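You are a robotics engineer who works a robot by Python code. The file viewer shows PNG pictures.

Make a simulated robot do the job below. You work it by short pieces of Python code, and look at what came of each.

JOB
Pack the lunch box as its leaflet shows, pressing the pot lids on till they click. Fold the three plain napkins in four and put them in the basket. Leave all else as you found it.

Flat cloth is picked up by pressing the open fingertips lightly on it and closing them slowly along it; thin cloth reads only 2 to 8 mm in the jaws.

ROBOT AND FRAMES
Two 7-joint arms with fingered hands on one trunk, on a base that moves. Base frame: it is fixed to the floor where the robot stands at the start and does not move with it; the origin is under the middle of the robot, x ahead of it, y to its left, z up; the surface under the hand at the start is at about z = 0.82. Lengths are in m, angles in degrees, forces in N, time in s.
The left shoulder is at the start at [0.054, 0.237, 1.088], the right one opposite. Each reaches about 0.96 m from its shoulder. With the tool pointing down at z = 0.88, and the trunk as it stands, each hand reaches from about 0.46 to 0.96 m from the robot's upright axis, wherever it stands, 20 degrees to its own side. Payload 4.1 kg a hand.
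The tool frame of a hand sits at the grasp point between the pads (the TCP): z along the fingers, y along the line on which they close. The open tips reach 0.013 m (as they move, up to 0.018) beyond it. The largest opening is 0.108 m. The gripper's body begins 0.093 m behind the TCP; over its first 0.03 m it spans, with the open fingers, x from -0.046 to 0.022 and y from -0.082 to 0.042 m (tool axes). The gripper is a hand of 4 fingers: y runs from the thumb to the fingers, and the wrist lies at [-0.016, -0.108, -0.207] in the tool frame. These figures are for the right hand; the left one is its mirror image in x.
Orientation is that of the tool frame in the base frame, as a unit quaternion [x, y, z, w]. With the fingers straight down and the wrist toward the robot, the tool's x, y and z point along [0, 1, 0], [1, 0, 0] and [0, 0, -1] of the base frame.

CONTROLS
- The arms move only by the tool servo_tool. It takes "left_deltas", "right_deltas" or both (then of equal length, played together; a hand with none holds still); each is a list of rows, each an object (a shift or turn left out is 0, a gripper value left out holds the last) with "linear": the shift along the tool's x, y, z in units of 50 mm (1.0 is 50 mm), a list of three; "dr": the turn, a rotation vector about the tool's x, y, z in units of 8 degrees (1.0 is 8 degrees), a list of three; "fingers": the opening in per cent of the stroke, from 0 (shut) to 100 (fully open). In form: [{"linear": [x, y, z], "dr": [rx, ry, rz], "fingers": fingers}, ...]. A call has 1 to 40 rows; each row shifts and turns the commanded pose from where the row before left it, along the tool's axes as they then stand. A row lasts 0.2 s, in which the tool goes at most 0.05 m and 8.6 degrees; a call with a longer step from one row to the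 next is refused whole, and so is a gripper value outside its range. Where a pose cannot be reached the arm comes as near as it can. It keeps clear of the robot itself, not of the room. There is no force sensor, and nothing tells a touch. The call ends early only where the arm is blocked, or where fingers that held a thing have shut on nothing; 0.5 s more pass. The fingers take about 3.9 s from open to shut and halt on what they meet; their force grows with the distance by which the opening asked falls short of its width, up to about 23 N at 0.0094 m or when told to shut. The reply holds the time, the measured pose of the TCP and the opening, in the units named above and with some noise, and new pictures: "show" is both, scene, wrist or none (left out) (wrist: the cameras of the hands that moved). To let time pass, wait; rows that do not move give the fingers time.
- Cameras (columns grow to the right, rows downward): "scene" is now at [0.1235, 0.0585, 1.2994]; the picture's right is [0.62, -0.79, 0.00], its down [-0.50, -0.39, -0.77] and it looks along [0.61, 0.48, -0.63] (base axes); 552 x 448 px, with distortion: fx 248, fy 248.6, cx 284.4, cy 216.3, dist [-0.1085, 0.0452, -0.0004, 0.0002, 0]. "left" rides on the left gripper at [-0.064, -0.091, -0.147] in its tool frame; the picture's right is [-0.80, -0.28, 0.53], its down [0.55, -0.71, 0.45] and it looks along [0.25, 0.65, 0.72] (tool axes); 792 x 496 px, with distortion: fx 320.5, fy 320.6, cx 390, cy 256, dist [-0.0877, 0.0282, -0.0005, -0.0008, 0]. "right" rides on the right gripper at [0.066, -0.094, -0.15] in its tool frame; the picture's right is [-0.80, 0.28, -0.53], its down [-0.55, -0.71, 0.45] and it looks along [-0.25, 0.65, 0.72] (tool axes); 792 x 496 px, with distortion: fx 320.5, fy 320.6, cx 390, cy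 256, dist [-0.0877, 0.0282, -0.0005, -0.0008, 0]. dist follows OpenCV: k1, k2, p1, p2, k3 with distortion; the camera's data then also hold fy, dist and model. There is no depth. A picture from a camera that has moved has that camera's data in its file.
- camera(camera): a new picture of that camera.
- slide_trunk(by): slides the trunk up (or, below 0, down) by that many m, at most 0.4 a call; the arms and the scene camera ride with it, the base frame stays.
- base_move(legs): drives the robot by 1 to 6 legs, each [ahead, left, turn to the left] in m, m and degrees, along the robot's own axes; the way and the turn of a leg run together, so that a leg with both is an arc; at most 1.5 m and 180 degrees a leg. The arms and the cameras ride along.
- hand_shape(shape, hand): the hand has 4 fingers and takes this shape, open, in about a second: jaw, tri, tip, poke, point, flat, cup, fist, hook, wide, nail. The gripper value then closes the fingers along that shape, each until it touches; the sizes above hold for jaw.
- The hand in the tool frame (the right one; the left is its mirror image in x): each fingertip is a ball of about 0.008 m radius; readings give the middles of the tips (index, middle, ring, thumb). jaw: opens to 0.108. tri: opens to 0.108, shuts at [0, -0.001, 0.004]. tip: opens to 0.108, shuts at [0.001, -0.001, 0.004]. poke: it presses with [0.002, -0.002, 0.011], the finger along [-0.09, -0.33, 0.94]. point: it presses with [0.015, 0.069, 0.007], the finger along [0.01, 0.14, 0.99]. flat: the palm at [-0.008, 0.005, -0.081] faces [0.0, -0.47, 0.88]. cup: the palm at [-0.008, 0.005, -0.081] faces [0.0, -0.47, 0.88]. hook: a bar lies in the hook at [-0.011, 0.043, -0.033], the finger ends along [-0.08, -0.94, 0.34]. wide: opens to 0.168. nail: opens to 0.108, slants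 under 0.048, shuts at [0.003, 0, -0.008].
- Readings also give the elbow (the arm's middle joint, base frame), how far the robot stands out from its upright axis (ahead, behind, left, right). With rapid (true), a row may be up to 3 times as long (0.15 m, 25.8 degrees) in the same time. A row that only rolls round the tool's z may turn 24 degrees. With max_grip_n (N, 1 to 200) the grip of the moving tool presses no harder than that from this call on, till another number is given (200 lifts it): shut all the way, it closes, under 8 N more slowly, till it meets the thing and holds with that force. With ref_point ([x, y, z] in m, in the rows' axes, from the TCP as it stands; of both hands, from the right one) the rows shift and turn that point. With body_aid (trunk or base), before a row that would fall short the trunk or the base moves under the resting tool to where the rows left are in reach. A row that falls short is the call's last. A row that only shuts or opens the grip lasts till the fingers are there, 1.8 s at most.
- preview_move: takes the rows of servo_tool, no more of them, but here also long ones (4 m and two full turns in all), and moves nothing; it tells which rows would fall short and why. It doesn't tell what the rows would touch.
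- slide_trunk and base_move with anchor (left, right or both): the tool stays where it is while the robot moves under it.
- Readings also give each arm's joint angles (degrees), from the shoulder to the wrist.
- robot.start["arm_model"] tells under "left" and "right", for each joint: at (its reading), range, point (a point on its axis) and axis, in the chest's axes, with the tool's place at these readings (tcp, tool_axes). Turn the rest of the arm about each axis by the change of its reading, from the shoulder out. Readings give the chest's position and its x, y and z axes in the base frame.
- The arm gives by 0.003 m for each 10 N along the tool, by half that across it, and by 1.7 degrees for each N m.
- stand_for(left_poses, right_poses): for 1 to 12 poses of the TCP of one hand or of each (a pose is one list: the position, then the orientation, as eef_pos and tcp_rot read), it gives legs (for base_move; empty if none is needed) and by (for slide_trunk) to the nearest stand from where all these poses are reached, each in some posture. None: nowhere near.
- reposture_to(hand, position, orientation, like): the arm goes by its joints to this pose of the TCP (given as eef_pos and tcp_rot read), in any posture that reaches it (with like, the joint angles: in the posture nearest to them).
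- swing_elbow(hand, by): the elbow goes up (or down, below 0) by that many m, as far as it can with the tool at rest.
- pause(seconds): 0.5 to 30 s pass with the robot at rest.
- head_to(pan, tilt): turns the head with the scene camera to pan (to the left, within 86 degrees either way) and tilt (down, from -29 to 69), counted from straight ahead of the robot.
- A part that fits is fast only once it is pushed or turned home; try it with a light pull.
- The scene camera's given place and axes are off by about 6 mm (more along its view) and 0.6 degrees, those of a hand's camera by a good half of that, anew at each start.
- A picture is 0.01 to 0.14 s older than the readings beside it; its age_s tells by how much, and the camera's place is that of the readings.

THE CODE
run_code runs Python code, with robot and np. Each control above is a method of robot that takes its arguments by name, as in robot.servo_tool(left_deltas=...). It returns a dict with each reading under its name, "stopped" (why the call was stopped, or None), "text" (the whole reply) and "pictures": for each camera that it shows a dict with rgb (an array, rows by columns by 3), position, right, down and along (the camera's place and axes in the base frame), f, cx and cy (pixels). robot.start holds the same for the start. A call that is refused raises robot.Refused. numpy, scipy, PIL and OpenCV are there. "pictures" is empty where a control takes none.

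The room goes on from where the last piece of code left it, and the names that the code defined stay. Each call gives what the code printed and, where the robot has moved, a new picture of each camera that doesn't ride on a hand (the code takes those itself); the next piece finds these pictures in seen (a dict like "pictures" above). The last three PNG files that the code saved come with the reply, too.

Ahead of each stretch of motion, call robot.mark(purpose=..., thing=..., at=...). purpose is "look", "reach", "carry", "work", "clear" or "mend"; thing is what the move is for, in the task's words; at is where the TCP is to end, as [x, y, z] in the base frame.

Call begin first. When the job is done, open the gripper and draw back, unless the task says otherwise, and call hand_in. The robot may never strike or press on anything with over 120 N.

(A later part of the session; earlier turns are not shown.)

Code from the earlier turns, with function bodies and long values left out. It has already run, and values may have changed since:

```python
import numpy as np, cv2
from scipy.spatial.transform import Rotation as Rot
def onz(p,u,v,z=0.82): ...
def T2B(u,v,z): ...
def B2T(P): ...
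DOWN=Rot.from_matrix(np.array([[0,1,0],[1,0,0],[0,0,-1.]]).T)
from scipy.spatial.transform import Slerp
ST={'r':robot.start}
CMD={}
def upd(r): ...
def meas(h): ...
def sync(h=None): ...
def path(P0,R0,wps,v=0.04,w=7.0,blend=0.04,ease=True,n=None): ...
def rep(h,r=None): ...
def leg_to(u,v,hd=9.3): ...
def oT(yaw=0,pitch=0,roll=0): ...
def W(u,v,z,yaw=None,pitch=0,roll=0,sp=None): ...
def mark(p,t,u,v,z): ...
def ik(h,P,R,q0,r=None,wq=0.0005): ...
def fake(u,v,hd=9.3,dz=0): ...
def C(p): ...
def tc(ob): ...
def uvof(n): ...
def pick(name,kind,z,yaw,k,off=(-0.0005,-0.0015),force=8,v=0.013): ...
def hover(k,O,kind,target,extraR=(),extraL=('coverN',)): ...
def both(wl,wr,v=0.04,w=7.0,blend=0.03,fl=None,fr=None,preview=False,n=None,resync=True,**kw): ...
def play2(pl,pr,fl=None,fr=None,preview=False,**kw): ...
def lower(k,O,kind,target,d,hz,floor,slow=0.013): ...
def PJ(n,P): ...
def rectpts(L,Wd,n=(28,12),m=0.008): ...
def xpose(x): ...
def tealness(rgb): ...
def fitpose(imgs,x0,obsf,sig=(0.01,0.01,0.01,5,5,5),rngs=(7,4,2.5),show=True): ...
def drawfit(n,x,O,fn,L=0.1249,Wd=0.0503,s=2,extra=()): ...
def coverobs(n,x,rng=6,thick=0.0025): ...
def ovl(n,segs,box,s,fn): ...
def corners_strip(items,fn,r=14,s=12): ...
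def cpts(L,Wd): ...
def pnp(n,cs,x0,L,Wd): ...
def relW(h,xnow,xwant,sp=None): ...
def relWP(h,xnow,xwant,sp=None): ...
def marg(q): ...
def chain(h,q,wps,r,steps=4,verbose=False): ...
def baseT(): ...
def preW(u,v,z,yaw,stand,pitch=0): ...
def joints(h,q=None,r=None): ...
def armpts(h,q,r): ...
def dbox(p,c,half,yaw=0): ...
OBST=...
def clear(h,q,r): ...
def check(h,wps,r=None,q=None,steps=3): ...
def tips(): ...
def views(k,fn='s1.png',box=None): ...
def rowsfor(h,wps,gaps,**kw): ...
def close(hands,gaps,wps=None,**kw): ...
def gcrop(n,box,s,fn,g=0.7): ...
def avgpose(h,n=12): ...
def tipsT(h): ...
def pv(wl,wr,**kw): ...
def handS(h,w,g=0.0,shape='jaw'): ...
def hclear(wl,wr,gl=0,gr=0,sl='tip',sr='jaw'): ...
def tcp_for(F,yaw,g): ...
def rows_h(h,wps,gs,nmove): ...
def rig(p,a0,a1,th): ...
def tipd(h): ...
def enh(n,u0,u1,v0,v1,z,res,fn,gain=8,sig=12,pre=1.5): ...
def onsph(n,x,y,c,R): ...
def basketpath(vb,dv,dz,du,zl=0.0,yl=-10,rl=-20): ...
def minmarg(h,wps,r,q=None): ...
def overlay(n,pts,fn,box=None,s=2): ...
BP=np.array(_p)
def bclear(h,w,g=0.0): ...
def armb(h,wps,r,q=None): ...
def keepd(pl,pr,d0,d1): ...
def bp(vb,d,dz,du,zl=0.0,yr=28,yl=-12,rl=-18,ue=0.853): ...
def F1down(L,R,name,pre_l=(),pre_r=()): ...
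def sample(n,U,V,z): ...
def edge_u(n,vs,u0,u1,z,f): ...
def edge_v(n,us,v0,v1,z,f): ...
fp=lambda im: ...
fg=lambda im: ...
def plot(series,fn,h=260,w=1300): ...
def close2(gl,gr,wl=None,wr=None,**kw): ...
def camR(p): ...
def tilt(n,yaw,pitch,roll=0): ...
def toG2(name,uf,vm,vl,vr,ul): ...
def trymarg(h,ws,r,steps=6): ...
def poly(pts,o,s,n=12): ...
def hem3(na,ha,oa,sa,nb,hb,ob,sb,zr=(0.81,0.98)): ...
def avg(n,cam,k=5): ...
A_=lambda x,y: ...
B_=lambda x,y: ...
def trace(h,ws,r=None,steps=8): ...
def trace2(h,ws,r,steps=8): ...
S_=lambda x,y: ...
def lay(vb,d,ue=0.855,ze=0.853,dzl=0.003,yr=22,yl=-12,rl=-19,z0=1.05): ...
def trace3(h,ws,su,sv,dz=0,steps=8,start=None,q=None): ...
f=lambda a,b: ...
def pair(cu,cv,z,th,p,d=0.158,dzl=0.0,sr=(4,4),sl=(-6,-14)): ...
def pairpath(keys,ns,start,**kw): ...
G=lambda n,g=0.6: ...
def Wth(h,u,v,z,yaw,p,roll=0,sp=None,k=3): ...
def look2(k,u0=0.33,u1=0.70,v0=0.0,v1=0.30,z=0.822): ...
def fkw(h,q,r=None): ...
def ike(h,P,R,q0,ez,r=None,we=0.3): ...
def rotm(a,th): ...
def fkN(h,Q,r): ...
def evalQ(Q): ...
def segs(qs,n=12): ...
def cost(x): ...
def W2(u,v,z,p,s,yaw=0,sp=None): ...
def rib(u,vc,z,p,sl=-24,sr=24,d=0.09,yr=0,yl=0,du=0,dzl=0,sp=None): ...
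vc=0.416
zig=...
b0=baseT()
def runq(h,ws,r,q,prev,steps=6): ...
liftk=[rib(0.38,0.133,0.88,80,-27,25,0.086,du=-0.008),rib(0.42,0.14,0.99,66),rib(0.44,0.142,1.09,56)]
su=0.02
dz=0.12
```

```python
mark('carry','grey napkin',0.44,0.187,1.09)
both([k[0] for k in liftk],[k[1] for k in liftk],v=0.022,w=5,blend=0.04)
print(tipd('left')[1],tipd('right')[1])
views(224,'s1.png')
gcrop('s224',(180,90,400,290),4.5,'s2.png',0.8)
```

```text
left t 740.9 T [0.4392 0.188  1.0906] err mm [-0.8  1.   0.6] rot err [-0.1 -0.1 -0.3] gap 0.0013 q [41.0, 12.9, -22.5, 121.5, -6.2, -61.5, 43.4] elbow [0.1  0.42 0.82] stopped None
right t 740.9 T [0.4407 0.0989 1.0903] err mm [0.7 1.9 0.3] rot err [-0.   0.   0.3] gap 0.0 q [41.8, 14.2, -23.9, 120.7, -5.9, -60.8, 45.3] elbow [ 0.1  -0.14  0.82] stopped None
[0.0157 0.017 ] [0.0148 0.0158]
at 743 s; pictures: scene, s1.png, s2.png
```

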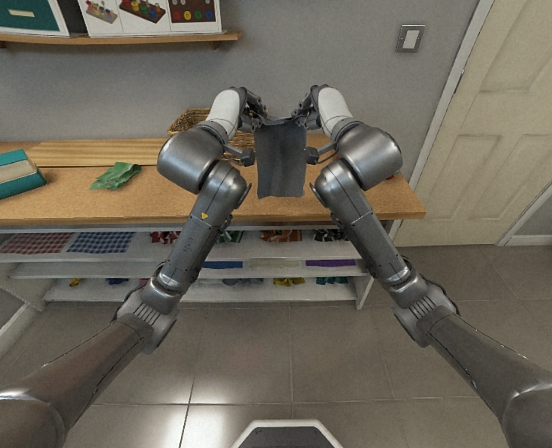

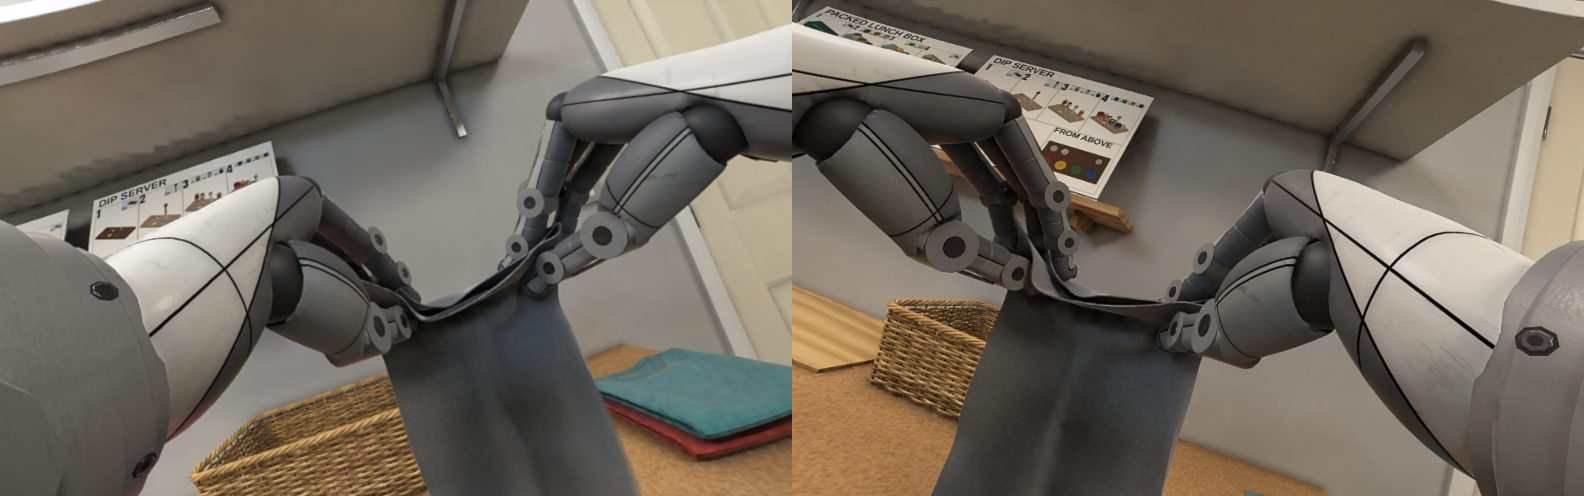

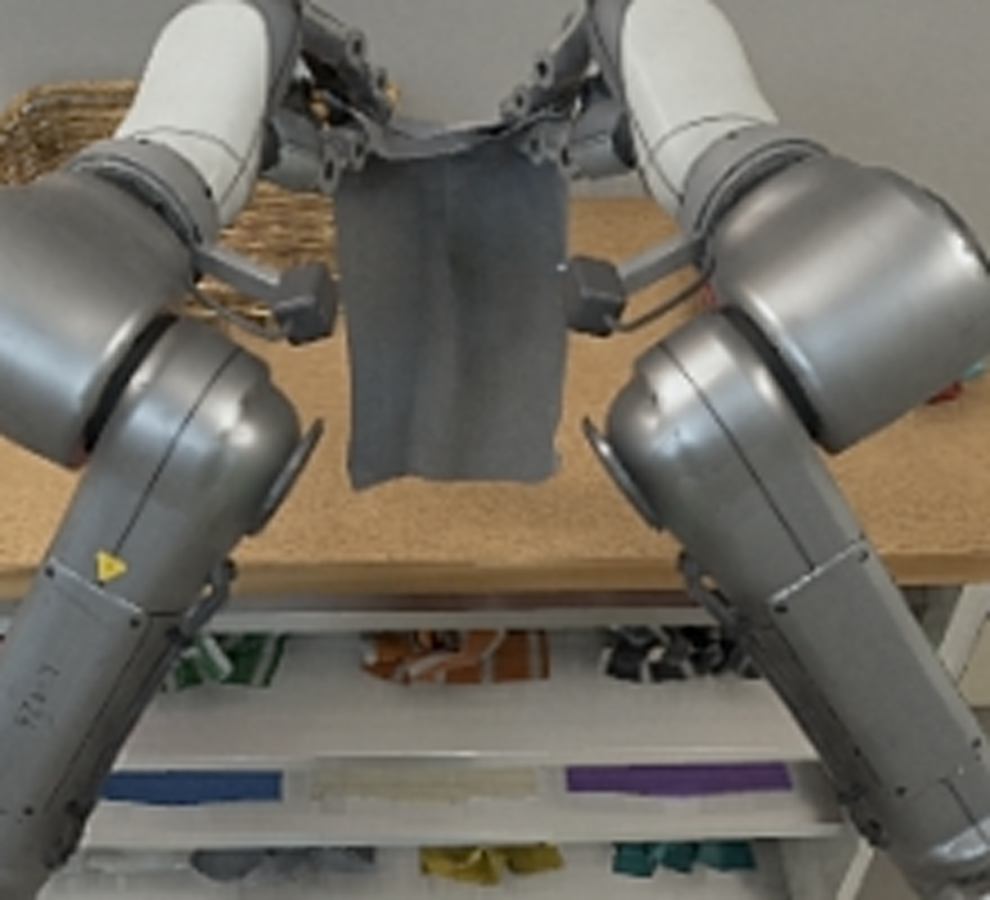

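```python
mark('carry','grey napkin',0.715,0.461,1.21)
r=upd(robot.slide_trunk(by=0.125)); sync(); print(r['stopped'])
r=upd(robot.base_move(legs=[leg_to(0.015,0.414)])); sync(); print(r['stopped'],baseT()); rep('left');rep('right')
print(tipd('left')[1],tipd('right')[1])
views(225,'s1.png')
gcrop('s225',(170,80,410,300),4.2,'s2.png',0.8)
```

```text
None
None (np.float64(0.012576062237805084), np.float64(0.41218554397090496), -0.20000000000000107)
left t 748.2 T [0.7099 0.4561 1.2154] err mm [0. 0. 0.] rot err [0. 0. 0.] gap 0.0013 q [41.0, 12.9, -22.5, 121.5, -6.3, -61.4, 43.4] elbow [0.37 0.69 0.94] stopped None
right t 748.2 T [0.711  0.3669 1.215 ] err mm [0. 0. 0.] rot err [0. 0. 0.] gap 0.0 q [41.7, 14.3, -24.0, 120.8, -6.0, -60.7, 45.4] elbow [0.37 0.12 0.95] stopped None
[0.0156 0.017 ] [0.0148 0.0158]
at 749 s; pictures: scene, s1.png, s2.png
```

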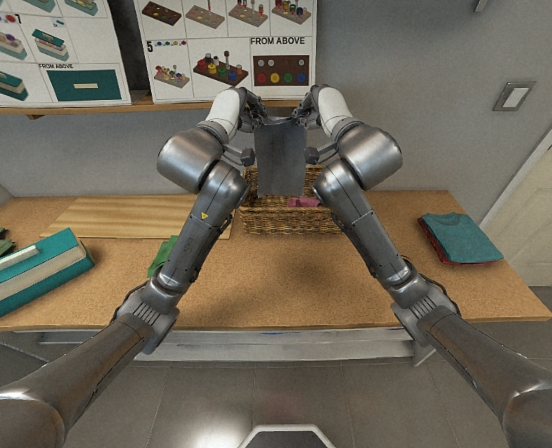

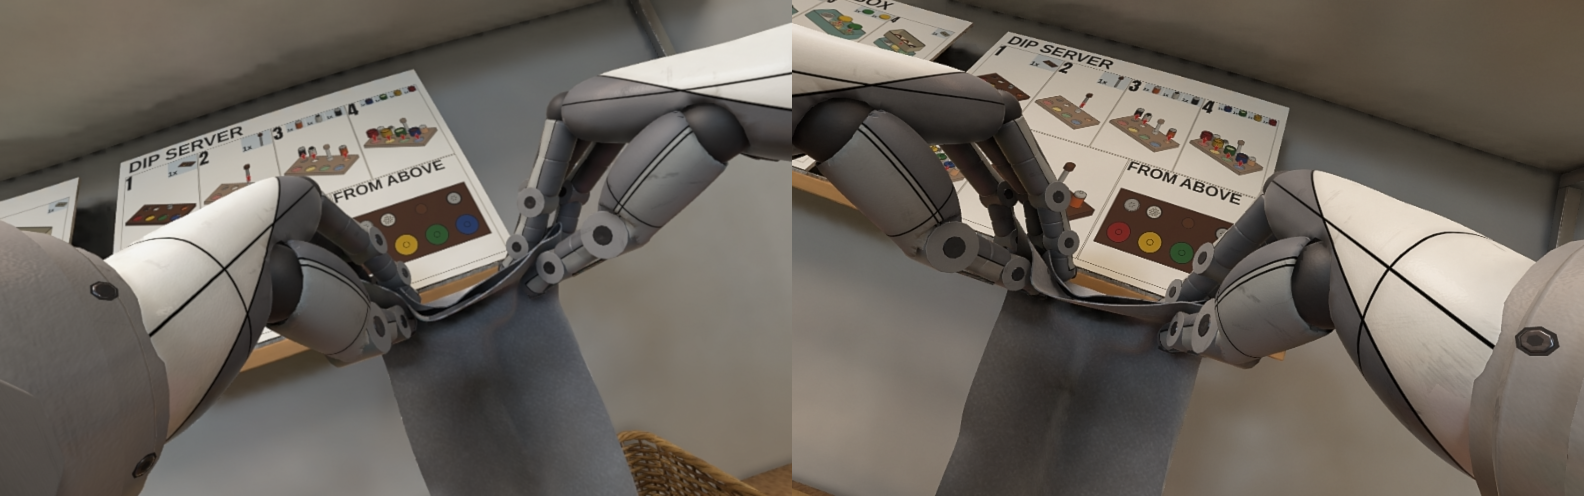

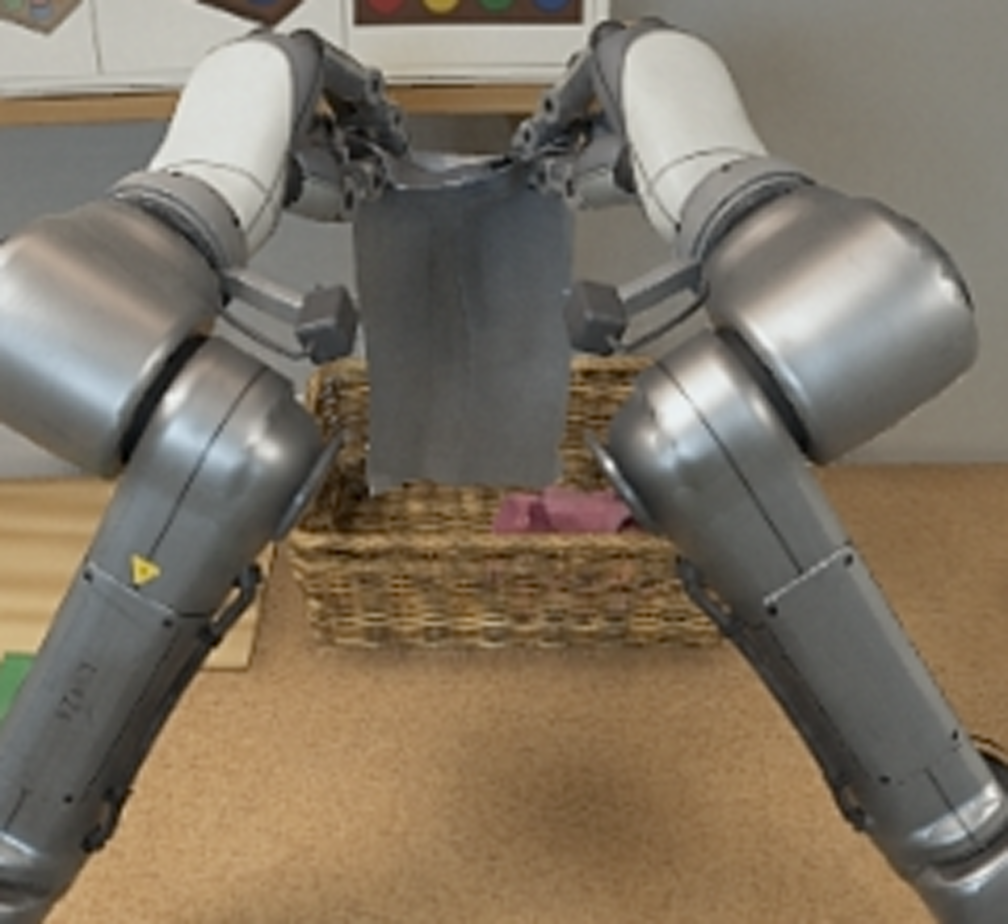

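```python
def onu(n,x,y,u):
    a=np.array(onz(C(n),x,y,0.8)); b=np.array(onz(C(n),x,y,1.0)); t=(u-a[0])/(b[0]-a[0]); return (a+(b-a)*t).round(3)
for u in (0.715,0.73):
    print(u,[onu('s225',170+x/4.2,80+y/4.2,u) for x,y in [(372,494),(430,482),(553,487),(357,205),(572,205)]])
for z in (0.83,0.85): print(z,[np.round(onz(C('s225'),170+x/4.2,80+y/4.2,z),3) for x,y in [(497,532),(507,495),(612,492),(535,515)]])
gcrop('s225',(235,160,335,240),10,'s1.png',0.8)
```

```text
0.715 [array([0.715, 0.475, 0.977]), array([0.715, 0.435, 0.986]), array([0.715, 0.352, 0.981]), array([0.715, 0.469, 1.181]), array([0.715, 0.349, 1.179])]
0.73 [array([0.73 , 0.477, 0.965]), array([0.73 , 0.436, 0.975]), array([0.73 , 0.35 , 0.969]), array([0.73 , 0.47 , 1.174]), array([0.73 , 0.348, 1.173])]
0.83 [array([0.847, 0.385, 0.83 ]), array([0.899, 0.375, 0.83 ]), array([0.901, 0.279, 0.83 ]), array([0.869, 0.351, 0.83 ])]
0.85 [array([0.823, 0.386, 0.85 ]), array([0.873, 0.376, 0.85 ]), array([0.875, 0.283, 0.85 ]), array([0.845, 0.353, 0.85 ])]
at 749 s; pictures: s1.png
```

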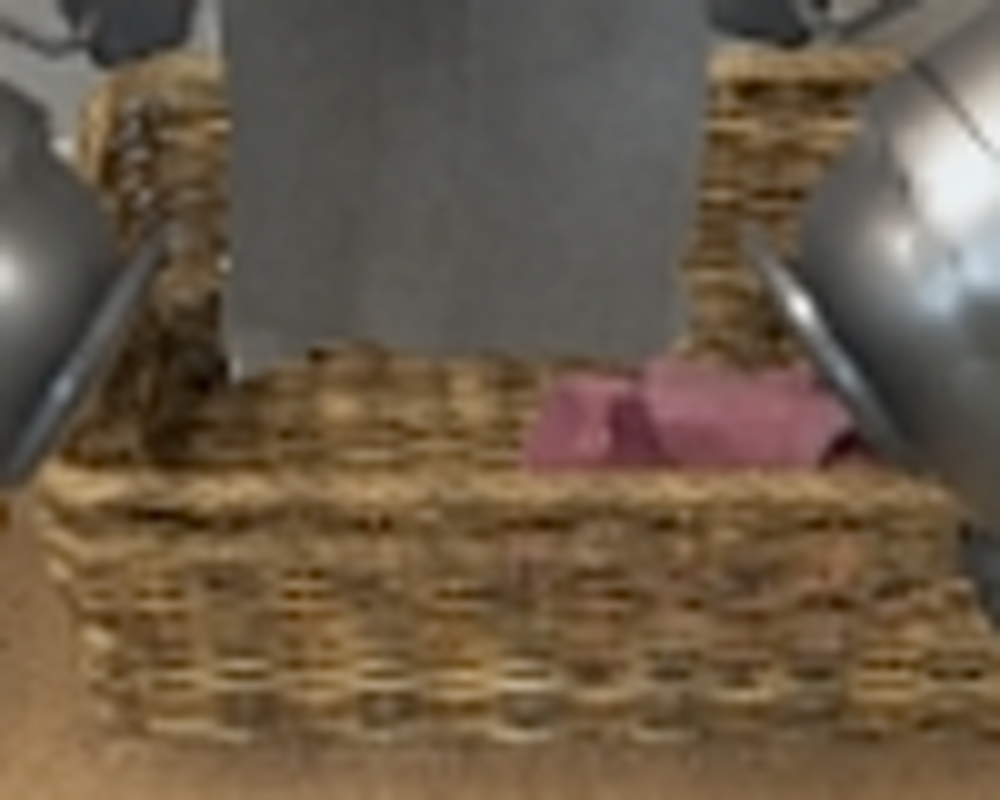

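```python
vc=0.421
z1=[rib(0.752,vc,1.205,58,-23,24),rib(0.785,vc,1.125,60,-22,24),rib(0.872,vc,1.10,60,-22,24)]
z2=[rib(0.866,vc,1.072,56,-21,24),rib(0.84,vc,1.05,48,-19,25),rib(0.79,vc,0.995,33,-15,25,yr=3),rib(0.755,vc,0.953,18,-11,25,yr=6)]
z3=[rib(0.79,vc,0.925,11,-10,25,yr=8),rib(0.83,vc,0.888,6,-9,25,yr=10),rib(0.855,vc,0.86,3,-9,25,yr=10)]
for i,h in enumerate(('left','right')):
    o,q=runq(h,[k[i] for k in z1+z2+z3],ST['r'],np.array(ST['r'][h+'_joint angles']),meas(h))
    for x,k in zip(o,z1+z2+z3): print(h,x,bclear(h,k[i],0))
print([hclear(a,b,0,0,'jaw','jaw')[0] for a,b in z1+z2+z3])
pl=path(*CMD['left'],[k[0] for k in z1],v=0.015,blend=0.04); print(len(pl),min(bclear('left',w)[2] for w in pl))
```

```text
left (24, 0.0, [41, 14, -21, 113, -7, -52, 43], [0.38, 0.69, 0.95], 'tb', 0.073, 'bk', 0.219, 'sh', 0.177) (0.234, 9, 0.028)
left (32, 0.0, [34, 9, -20, 103, -14, -36, 43], [0.34, 0.67, 0.91], 'tb', 0.058, 'bk', 0.16, 'sh', 0.156) (0.148, 9, 0.024)
left (30, 0.0, [42, 7, -16, 82, -14, -22, 42], [0.37, 0.65, 0.94], 'tb', 0.058, 'bk', 0.086, 'sh', 0.092) (0.102, 4, 0.019)
left (30, 0.0, [40, 7, -17, 83, -13, -26, 43], [0.37, 0.65, 0.93], 'tb', 0.064, 'bk', 0.08, 'sh', 0.107) (0.092, 4, 0.044)
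left (30, 0.0, [38, 8, -20, 90, -10, -39, 42], [0.36, 0.66, 0.93], 'tb', 0.061, 'bk', 0.105, 'sh', 0.123) (0.1, 24, 0.06)
left (31, 0.0, [36, 8, -23, 98, -6, -59, 41], [0.34, 0.66, 0.91], 'tb', 0.057, 'bk', 0.105, 'sh', 0.158) (0.054, 24, 0.111)
left (30, 0.0, [37, 7, -24, 99, 0, -76, 40], [0.35, 0.66, 0.92], 'tb', 0.057, 'bk', 0.106, 'sh', 0.167) (0.014, 11, 0.146)
left (30, 0.0, [42, 7, -23, 87, 5, -76, 39], [0.38, 0.65, 0.94], 'tb', 0.061, 'bk', 0.076, 'sh', 0.125) (0.022, 22, 0.131)
left (30, 0.0, [48, 7, -22, 71, 9, -70, 38], [0.4, 0.63, 0.97], 'tb', 0.074, 'bk', 0.052, 'sh', 0.097) (0.016, 22, 0.103)
left (29, 0.0, [53, 6, -23, 59, 13, -64, 37], [0.42, 0.62, 1.0], 'tb', 0.098, 'bk', 0.033, 'sh', 0.098) (0.009, 8, 0.101)
right (25, 0.0, [43, 12, -24, 111, -9, -52, 46], [0.38, 0.14, 0.95], 'tb', 0.077, 'bk', 0.204, 'sh', 0.175) (0.233, 9, 0.027)
right (32, 0.0, [36, 9, -23, 101, -15, -34, 46], [0.34, 0.15, 0.91], 'tb', 0.059, 'bk', 0.155, 'sh', 0.154) (0.148, 9, 0.024)
right (29, 0.0, [43, 6, -18, 80, -15, -20, 46], [0.38, 0.18, 0.95], 'tb', 0.06, 'bk', 0.081, 'sh', 0.091) (0.099, 4, 0.02)
right (29, 0.0, [42, 7, -19, 81, -13, -23, 46], [0.37, 0.17, 0.94], 'tb', 0.067, 'bk', 0.075, 'sh', 0.106) (0.088, 4, 0.044)
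right (30, 0.0, [40, 10, -24, 88, -6, -34, 47], [0.36, 0.15, 0.93], 'tb', 0.065, 'bk', 0.098, 'sh', 0.122) (0.099, 3, 0.061)
right (34, 0.0, [37, 15, -28, 97, 7, -49, 47], [0.35, 0.11, 0.93], 'tb', 0.064, 'bk', 0.091, 'sh', 0.156) (0.056, 9, 0.113)
right (39, 0.0, [38, 18, -29, 100, 20, -62, 47], [0.35, 0.1, 0.93], 'tb', 0.065, 'bk', 0.086, 'sh', 0.162) (0.015, 11, 0.15)
right (41, 0.0, [44, 18, -29, 88, 30, -61, 42], [0.38, 0.1, 0.96], 'tb', 0.073, 'bk', 0.058, 'sh', 0.122) (0.022, 9, 0.127)
right (39, 0.0, [50, 16, -30, 71, 39, -56, 34], [0.41, 0.13, 0.99], 'tb', 0.091, 'bk', 0.044, 'sh', 0.11) (0.043, 22, 0.107)
right (37, 0.0, [55, 14, -31, 57, 45, -52, 29], [0.43, 0.15, 1.02], 'tb', 0.119, 'bk', 0.041, 'sh', 0.116) (0.012, 22, 0.113)
[0.044, 0.041, 0.041, 0.038, 0.035, 0.033, 0.027, 0.027, 0.026, 0.025]
16 0.013
at 749 s; pictures: none, as the robot has not moved
```

```python
gcrop('b224',(260,180,370,260),9,'s1.png',0.7); gcrop('b222',(270,210,370,290),9,'s2.png',0.7); gcrop('s216',(170,20,260,70),11,'s3.png',0.7)
```

```text
at 749 s; pictures: s1.png, s2.png, s3.png
```

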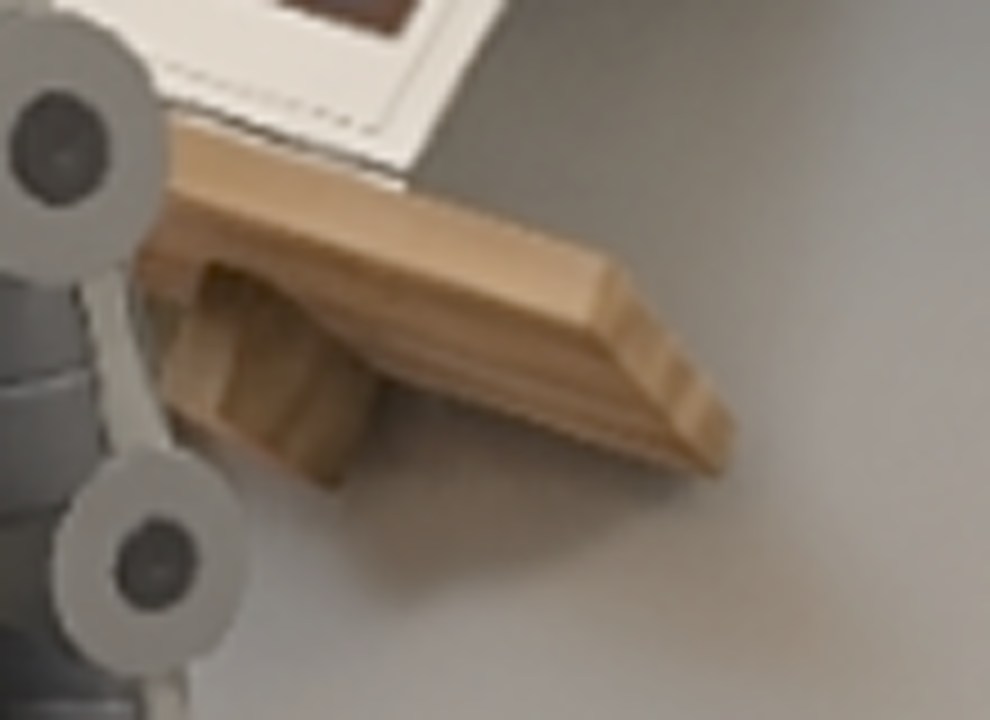

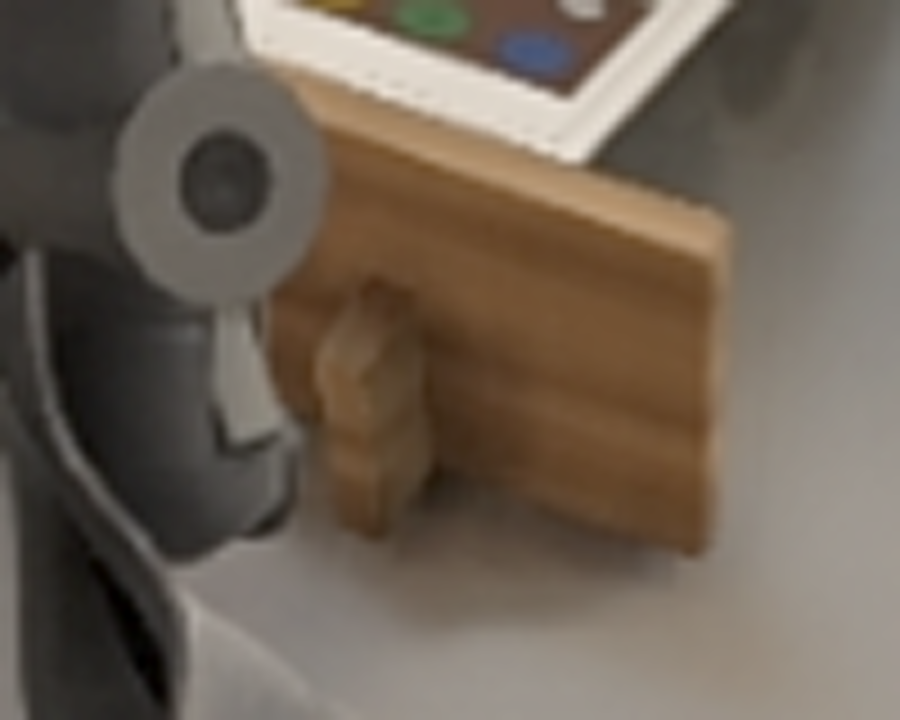

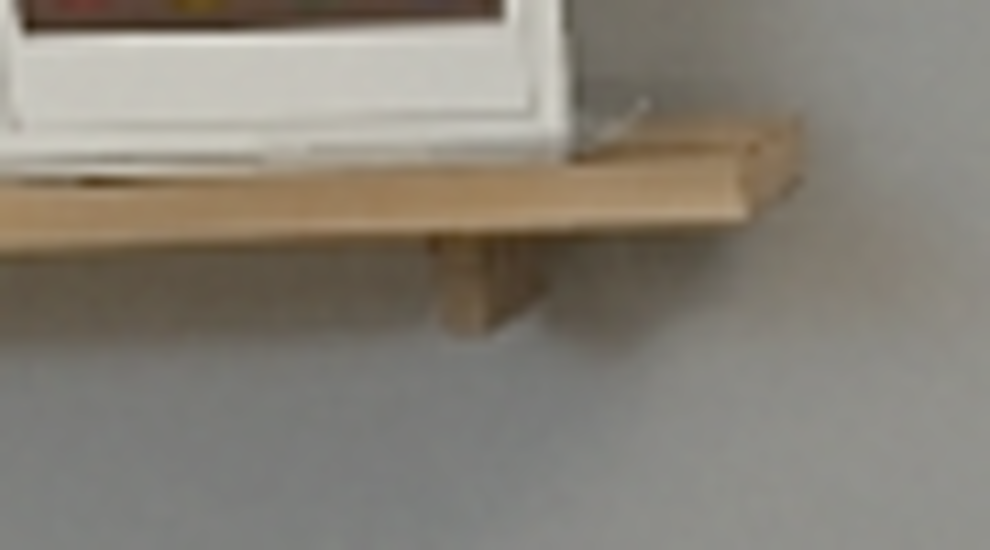

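```python
tc([('b224',260+215/9,180+420/9),('b222',270+370/9,210+385/9),('s216',170+487/11,20+335/11)])
tc([('b224',260+595/9,180+325/9),('b222',270+715/9,210+260/9),('s216',170+745/11,20+218/11)])
tc([('b224',260+335/9,180+490/9),('b222',270+378/9,210+538/9)])
```

```text
[0.8781 0.3644 1.1639] [array([0.1, 0.2]), array([-1. , -0.4]), array([ 0.7, -0.3])]
[0.8155 0.272  1.1996] [array([-0.8,  0.3]), array([ 0.1, -0. ]), array([ 0.3, -0.3])]
[0.9625 0.3657 1.1655] [array([-0.4, -0.2]), array([0.3, 0.2])]
at 749 s; pictures: none, as the robot has not moved
```

```python
OBST['bracket']=((0.92,0.375,1.182),(0.043,0.012,0.019),0)
def hob(h,w,k,g=0):
    P,R=handS(h,w,g,'jaw'); return round(float(min(dbox(p,*OBST[k])-r_ for p,r_ in zip(P,R))),3)
z1=[rib(0.750,vc,1.205,58,-23,24),rib(0.775,vc,1.115,61,-22,24),rib(0.866,vc,1.094,61,-22,24)]
pl=path(*CMD['left'],[k[0] for k in z1],v=0.015,blend=0.035); pr=path(*CMD['right'],[k[1] for k in z1],v=0.015,blend=0.035)
print(min(hob('left',w,'shelf') for w in pl),min(hob('right',w,'shelf') for w in pr),min(hob('right',w,'bracket') for w in pr))
mark('carry','grey napkin',0.866,vc+0.045,1.094)
both([k[0] for k in z1],[k[1] for k in z1],v=0.014,blend=0.035)
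views(226,'s1.png')
gcrop('s226',(200,110,380,260),5.5,'s2.png',0.8)
```

```text
0.022 0.022 0.019
left t 753.0 T [0.8661 0.4661 1.0939] err mm [ 0.1  0.1 -0.1] rot err [-0.2 -0.2 -0.1] gap 0.0012 q [40.5, 9.3, -19.1, 82.2, -21.4, -20.2, 52.7] elbow [0.37 0.67 0.94] stopped None
right t 753.0 T [0.8658 0.3774 1.0942] err mm [-0.2  1.4  0.2] rot err [-0.1 -0.   0.2] gap 0.0 q [41.9, 8.3, -20.8, 80.0, -22.6, -18.8, 55.4] elbow [0.37 0.16 0.94] stopped None
at 754 s; pictures: scene, s1.png, s2.png
```

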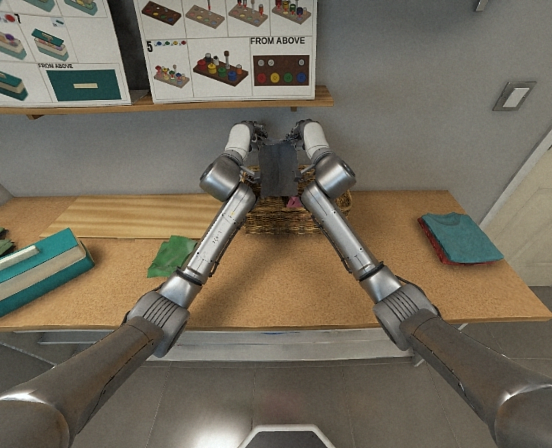

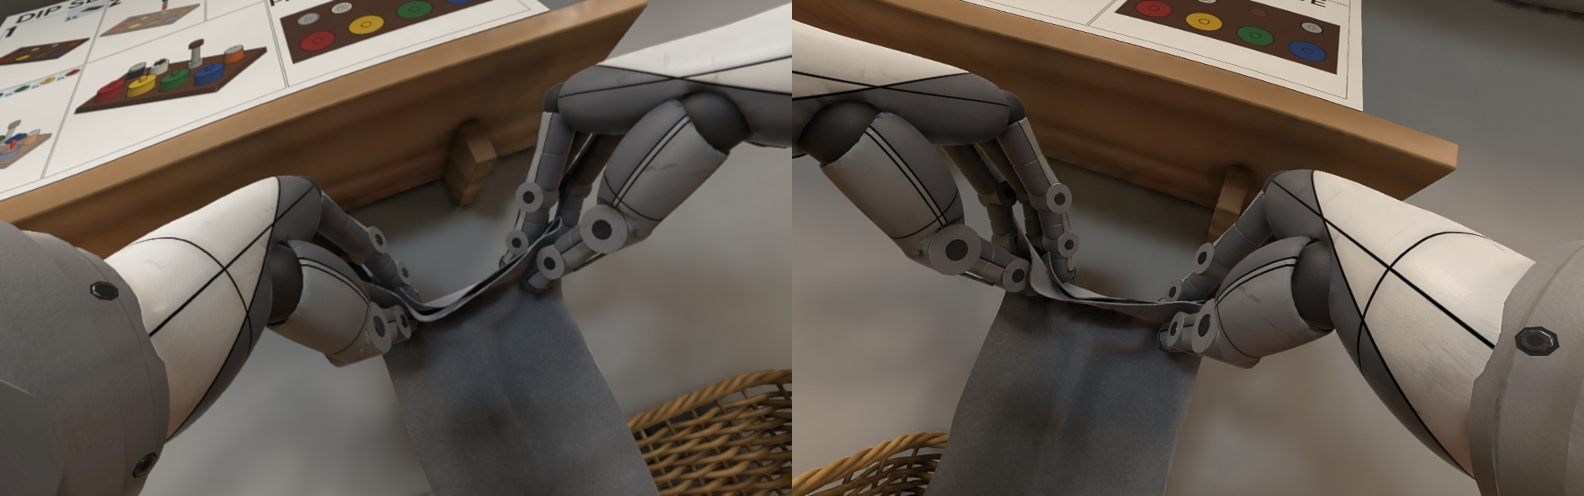

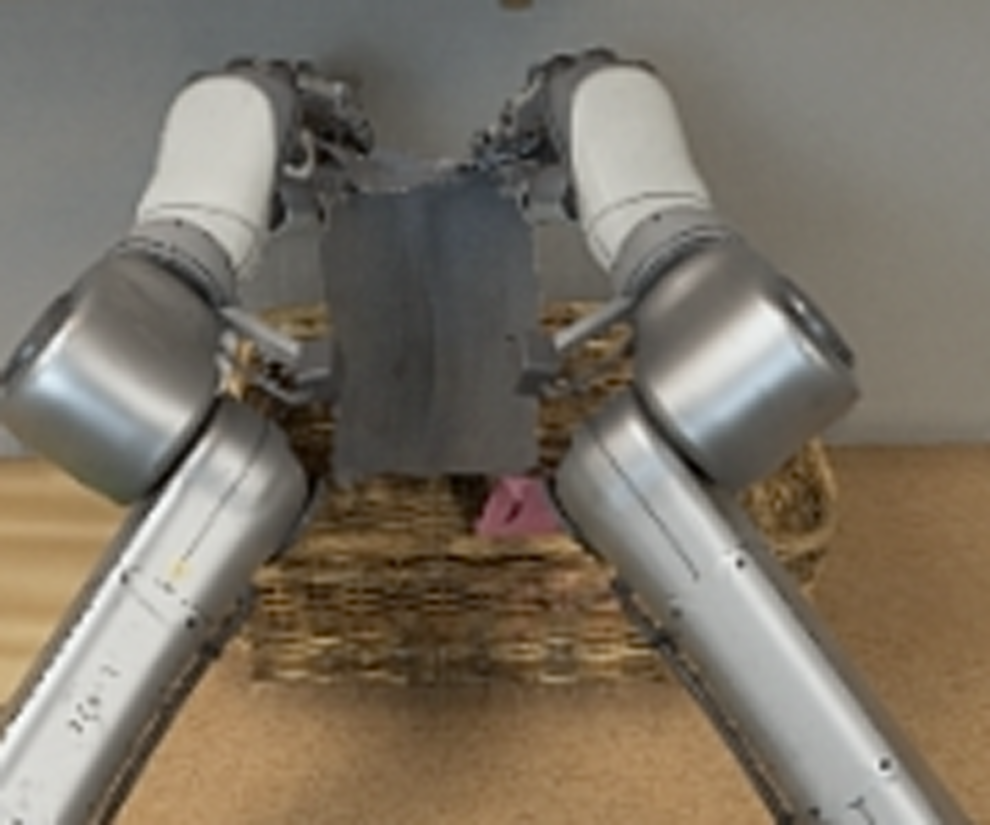

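```python
avg('s226','scene')
gcrop('s226',(240,160,330,225),11,'s1.png',0.7); gcrop('s225',(240,160,330,225),11,'s2.png',0.7)
```

```text
at 754 s; pictures: s1.png, s2.png
```

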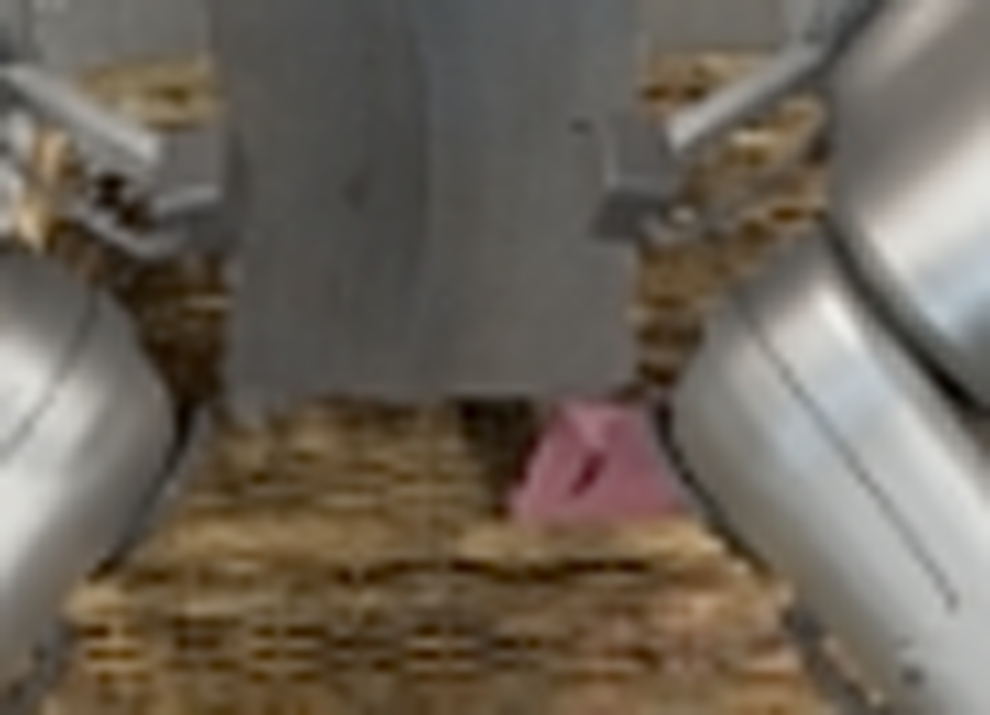

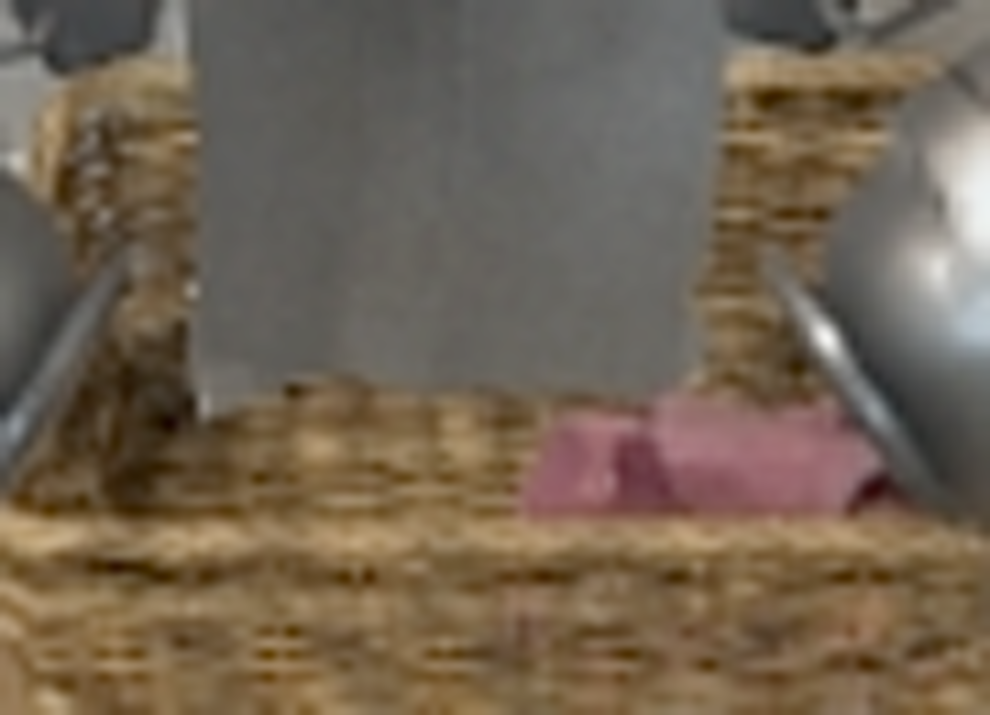

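```python
z2=[rib(0.861,vc,1.071,56,-21,24),rib(0.836,vc,1.047,47,-19,25),rib(0.80,vc,1.008,35,-16,25,yr=3)]
mark('work','grey napkin',0.755,vc+0.045,0.953)
both([k[0] for k in z2],[k[1] for k in z2],v=0.010,w=4,blend=0.02)
views(227,'s1.png'); avg('s227','scene')
gcrop('s227',(220,130,350,240),8,'s2.png',0.7)
```

```text
left t 756.9 T [0.8002 0.4652 1.0083] err mm [ 0.2 -0.8  0.3] rot err [-0.1  0.   0.2] gap 0.0013 q [38.4, 14.7, -29.1, 97.5, -5.3, -56.7, 50.8] elbow [0.36 0.7  0.93] stopped None
right t 756.9 T [0.8012 0.3755 1.008 ] err mm [ 1.2 -0.5  0. ] rot err [ 0.4 -0.3 -0.2] gap 0.0 q [40.0, 21.1, -34.0, 96.3, 5.1, -45.2, 56.8] elbow [0.36 0.08 0.95] stopped None
at 757 s; pictures: scene, s1.png, s2.png
```

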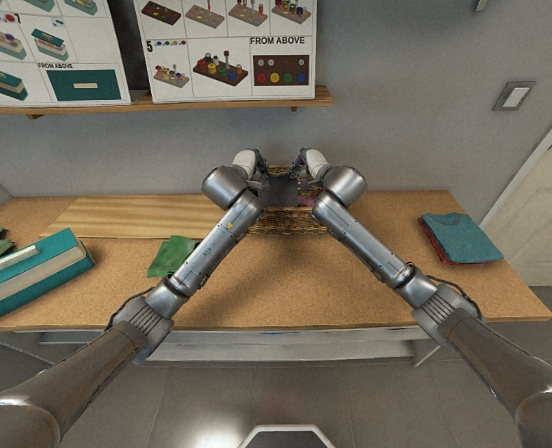

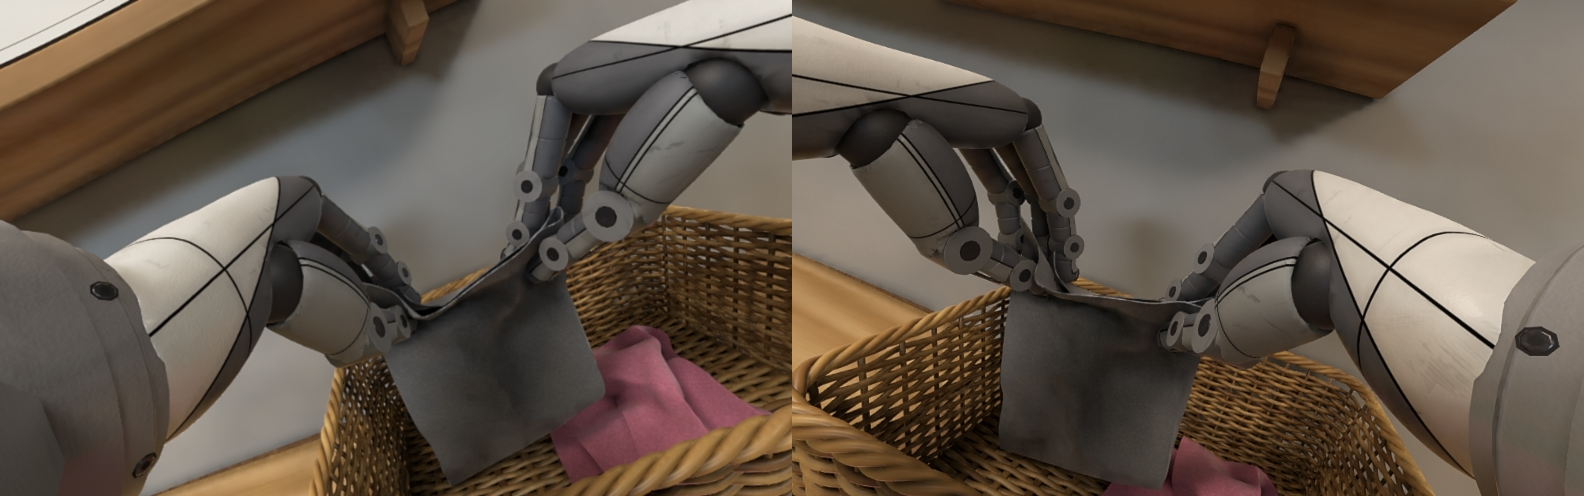

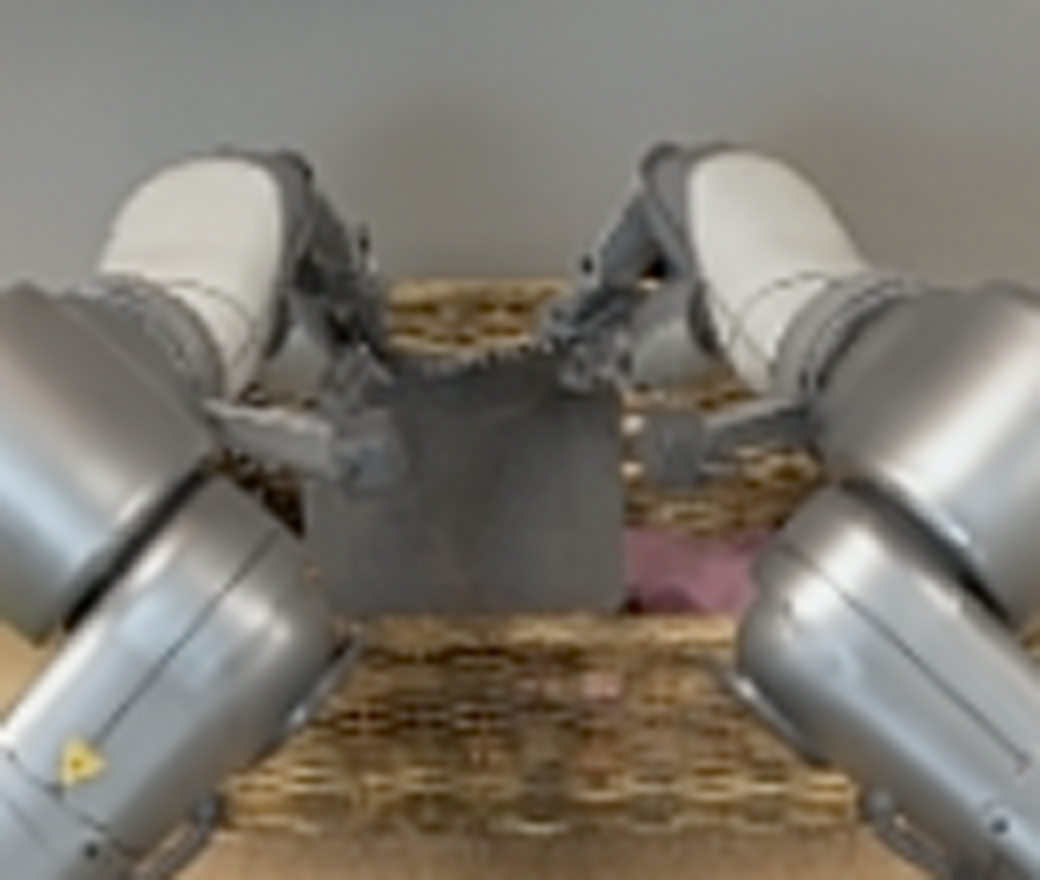

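```python
avg('a227','left',3); avg('b227','right',3)
gcrop('a227',(380,270,792,496),3,'s1.png',0.7); gcrop('b227',(170,300,540,496),3,'s2.png',0.7)
tc([('a227',452,486),('b227',1000-792,447)]); tc([('a227',605,393),('b227',1160-792,490)])
```

```text
[0.8056 0.4811 0.8533] [array([0.6, 1.3]), array([ 0.7, -1.3])]
[0.7928 0.3569 0.8953] [array([1.6, 2.1]), array([ 0.7, -2.7])]
at 757 s; pictures: s1.png, s2.png
```

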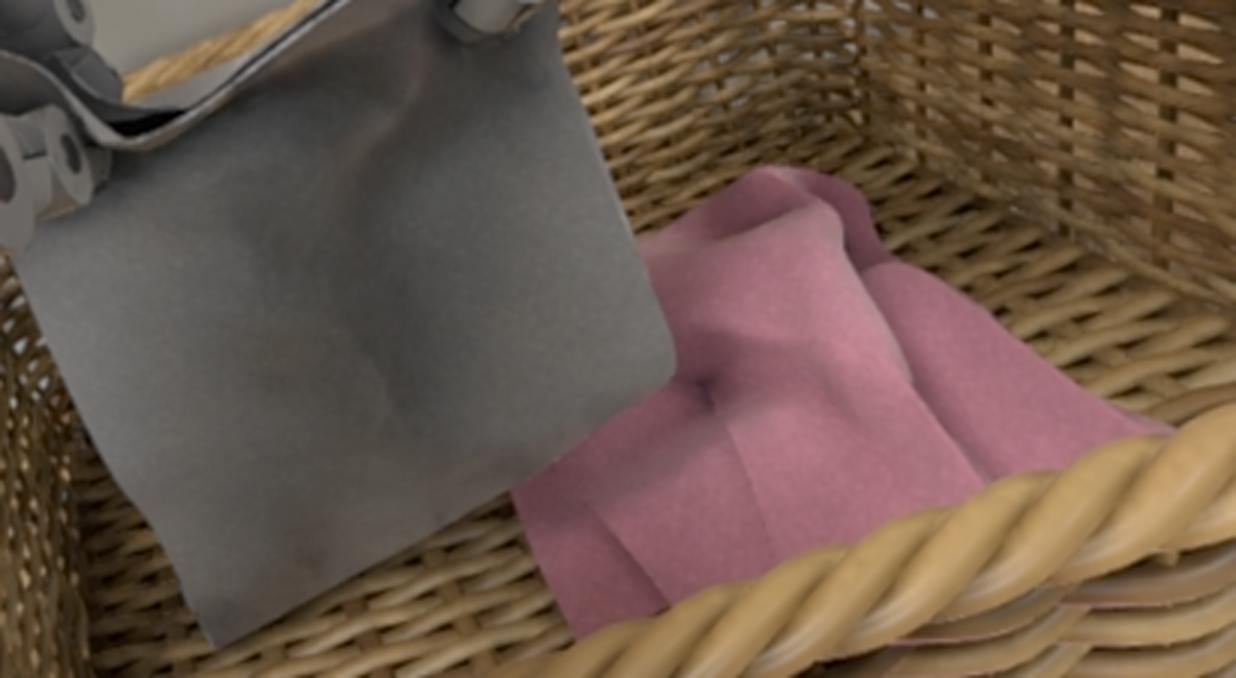

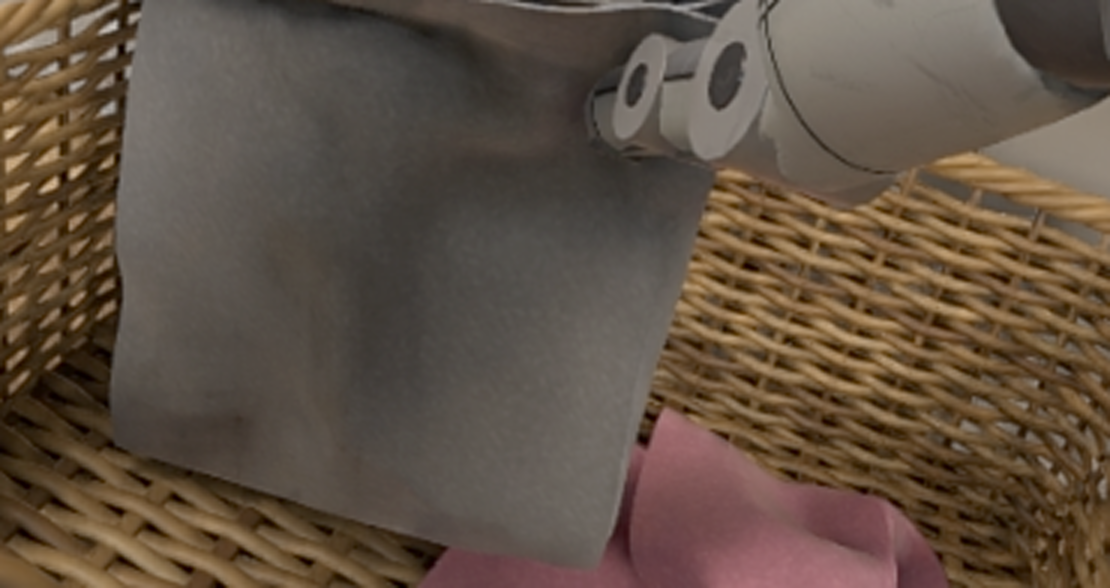

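```python
res=[]
for sl in (-4,2,8,14):
  for yl in (-10,0,10):
    for pl_ in (-6,4,14):
        bv=None
        for v in np.arange(0.50,0.465,-0.002):
            w=W2(0.852,v,0.86,pl_,sl,yl)
            if min(bclear('left',w,0)[0],bclear('left',w,0.024)[0])>=0.006: bv=v;break
        if bv is None: continue
        for sr in (22,28,34,40):
          for yr in (0,10,20):
            for pr_ in (-6,4,14,22):
                w2=W2(0.852,bv-0.09,0.86,pr_,sr,yr); c=hclear(w,w2,0.024,0.024,'jaw','jaw')[0]
                if c>=0.012: res.append((round(bv,3),sl,yl,pl_,sr,yr,pr_,c,bclear('right',w2,0.024)[0]))
res.sort(key=lambda x:-(x[0]-0.0003*x[1]-0.00015*(x[4]-22)-0.0001*(abs(x[2])+abs(x[5])+abs(x[3])+abs(x[6]))))
for x in res[:14]: print(x)
print(max(x[0] for x in res))
```

```text
(np.float64(0.482), 2, -10, 4, 22, 0, -6, 0.016, 0.013)
(np.float64(0.482), 2, -10, 14, 22, 0, 4, 0.017, 0.016)
(np.float64(0.482), 2, -10, 4, 28, 0, -6, 0.026, 0.013)
(np.float64(0.482), 2, -10, 4, 22, 10, -6, 0.025, 0.006)
(np.float64(0.482), 2, -10, 14, 22, 0, -6, 0.046, 0.013)
(np.float64(0.48), -4, -10, -6, 28, 0, 4, 0.019, 0.015)
(np.float64(0.48), -4, -10, -6, 22, 0, 14, 0.025, 0.007)
(np.float64(0.48), -4, -10, -6, 22, 10, 4, 0.021, 0.009)
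(np.float64(0.48), -4, -10, -6, 28, 0, -6, 0.017, 0.013)
(np.float64(0.48), -4, -10, -6, 22, 10, -6, 0.014, 0.006)
(np.float64(0.482), 2, -10, 4, 34, 0, 4, 0.024, 0.013)
(np.float64(0.482), 2, -10, 4, 28, 10, 4, 0.027, 0.008)
(np.float64(0.482), 2, -10, 14, 28, 0, 4, 0.028, 0.015)
(np.float64(0.482), 2, -10, -6, 22, 0, 22, 0.035, -0.016)
0.484
at 757 s; pictures: none, as the robot has not moved
```

```python
vc=0.441
up=[rib(0.832,0.424,1.055,48,-19,25),rib(0.864,0.432,1.096,61,-20,24),rib(0.868,vc,1.095,61,-20,24)]
pl=path(*CMD['left'],[k[0] for k in up],v=0.013,w=5,blend=0.01); pr=path(*CMD['right'],[k[1] for k in up],v=0.013,w=5,blend=0.01)
print(min(hob('left',w,'shelf') for w in pl),min(hob('right',w,'shelf') for w in pr),min(hob('right',w,'bracket') for w in pr))
mark('mend','grey napkin',0.868,vc+0.045,1.095)
both([k[0] for k in up],[k[1] for k in up],v=0.013,w=5,blend=0.01)
avg('s228','scene')
gcrop('s228',(240,160,330,225),11,'s1.png',0.7)
```

```text
0.024 0.025 0.016
left t 759.6 T [0.8682 0.4868 1.0951] err mm [0.2 0.8 0.1] rot err [0.2 0.2 0.2] gap 0.0012 q [40.4, 11.0, -19.0, 83.3, -21.1, -22.0, 52.1] elbow [0.37 0.68 0.94] stopped None
right t 759.6 T [0.868  0.3967 1.0945] err mm [ 0.   0.7 -0.5] rot err [-0.1  0.2  0.1] gap 0.0 q [42.9, 5.8, -20.3, 78.2, -24.6, -18.8, 55.5] elbow [0.37 0.18 0.94] stopped None
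at 760 s; pictures: scene, s1.png
```

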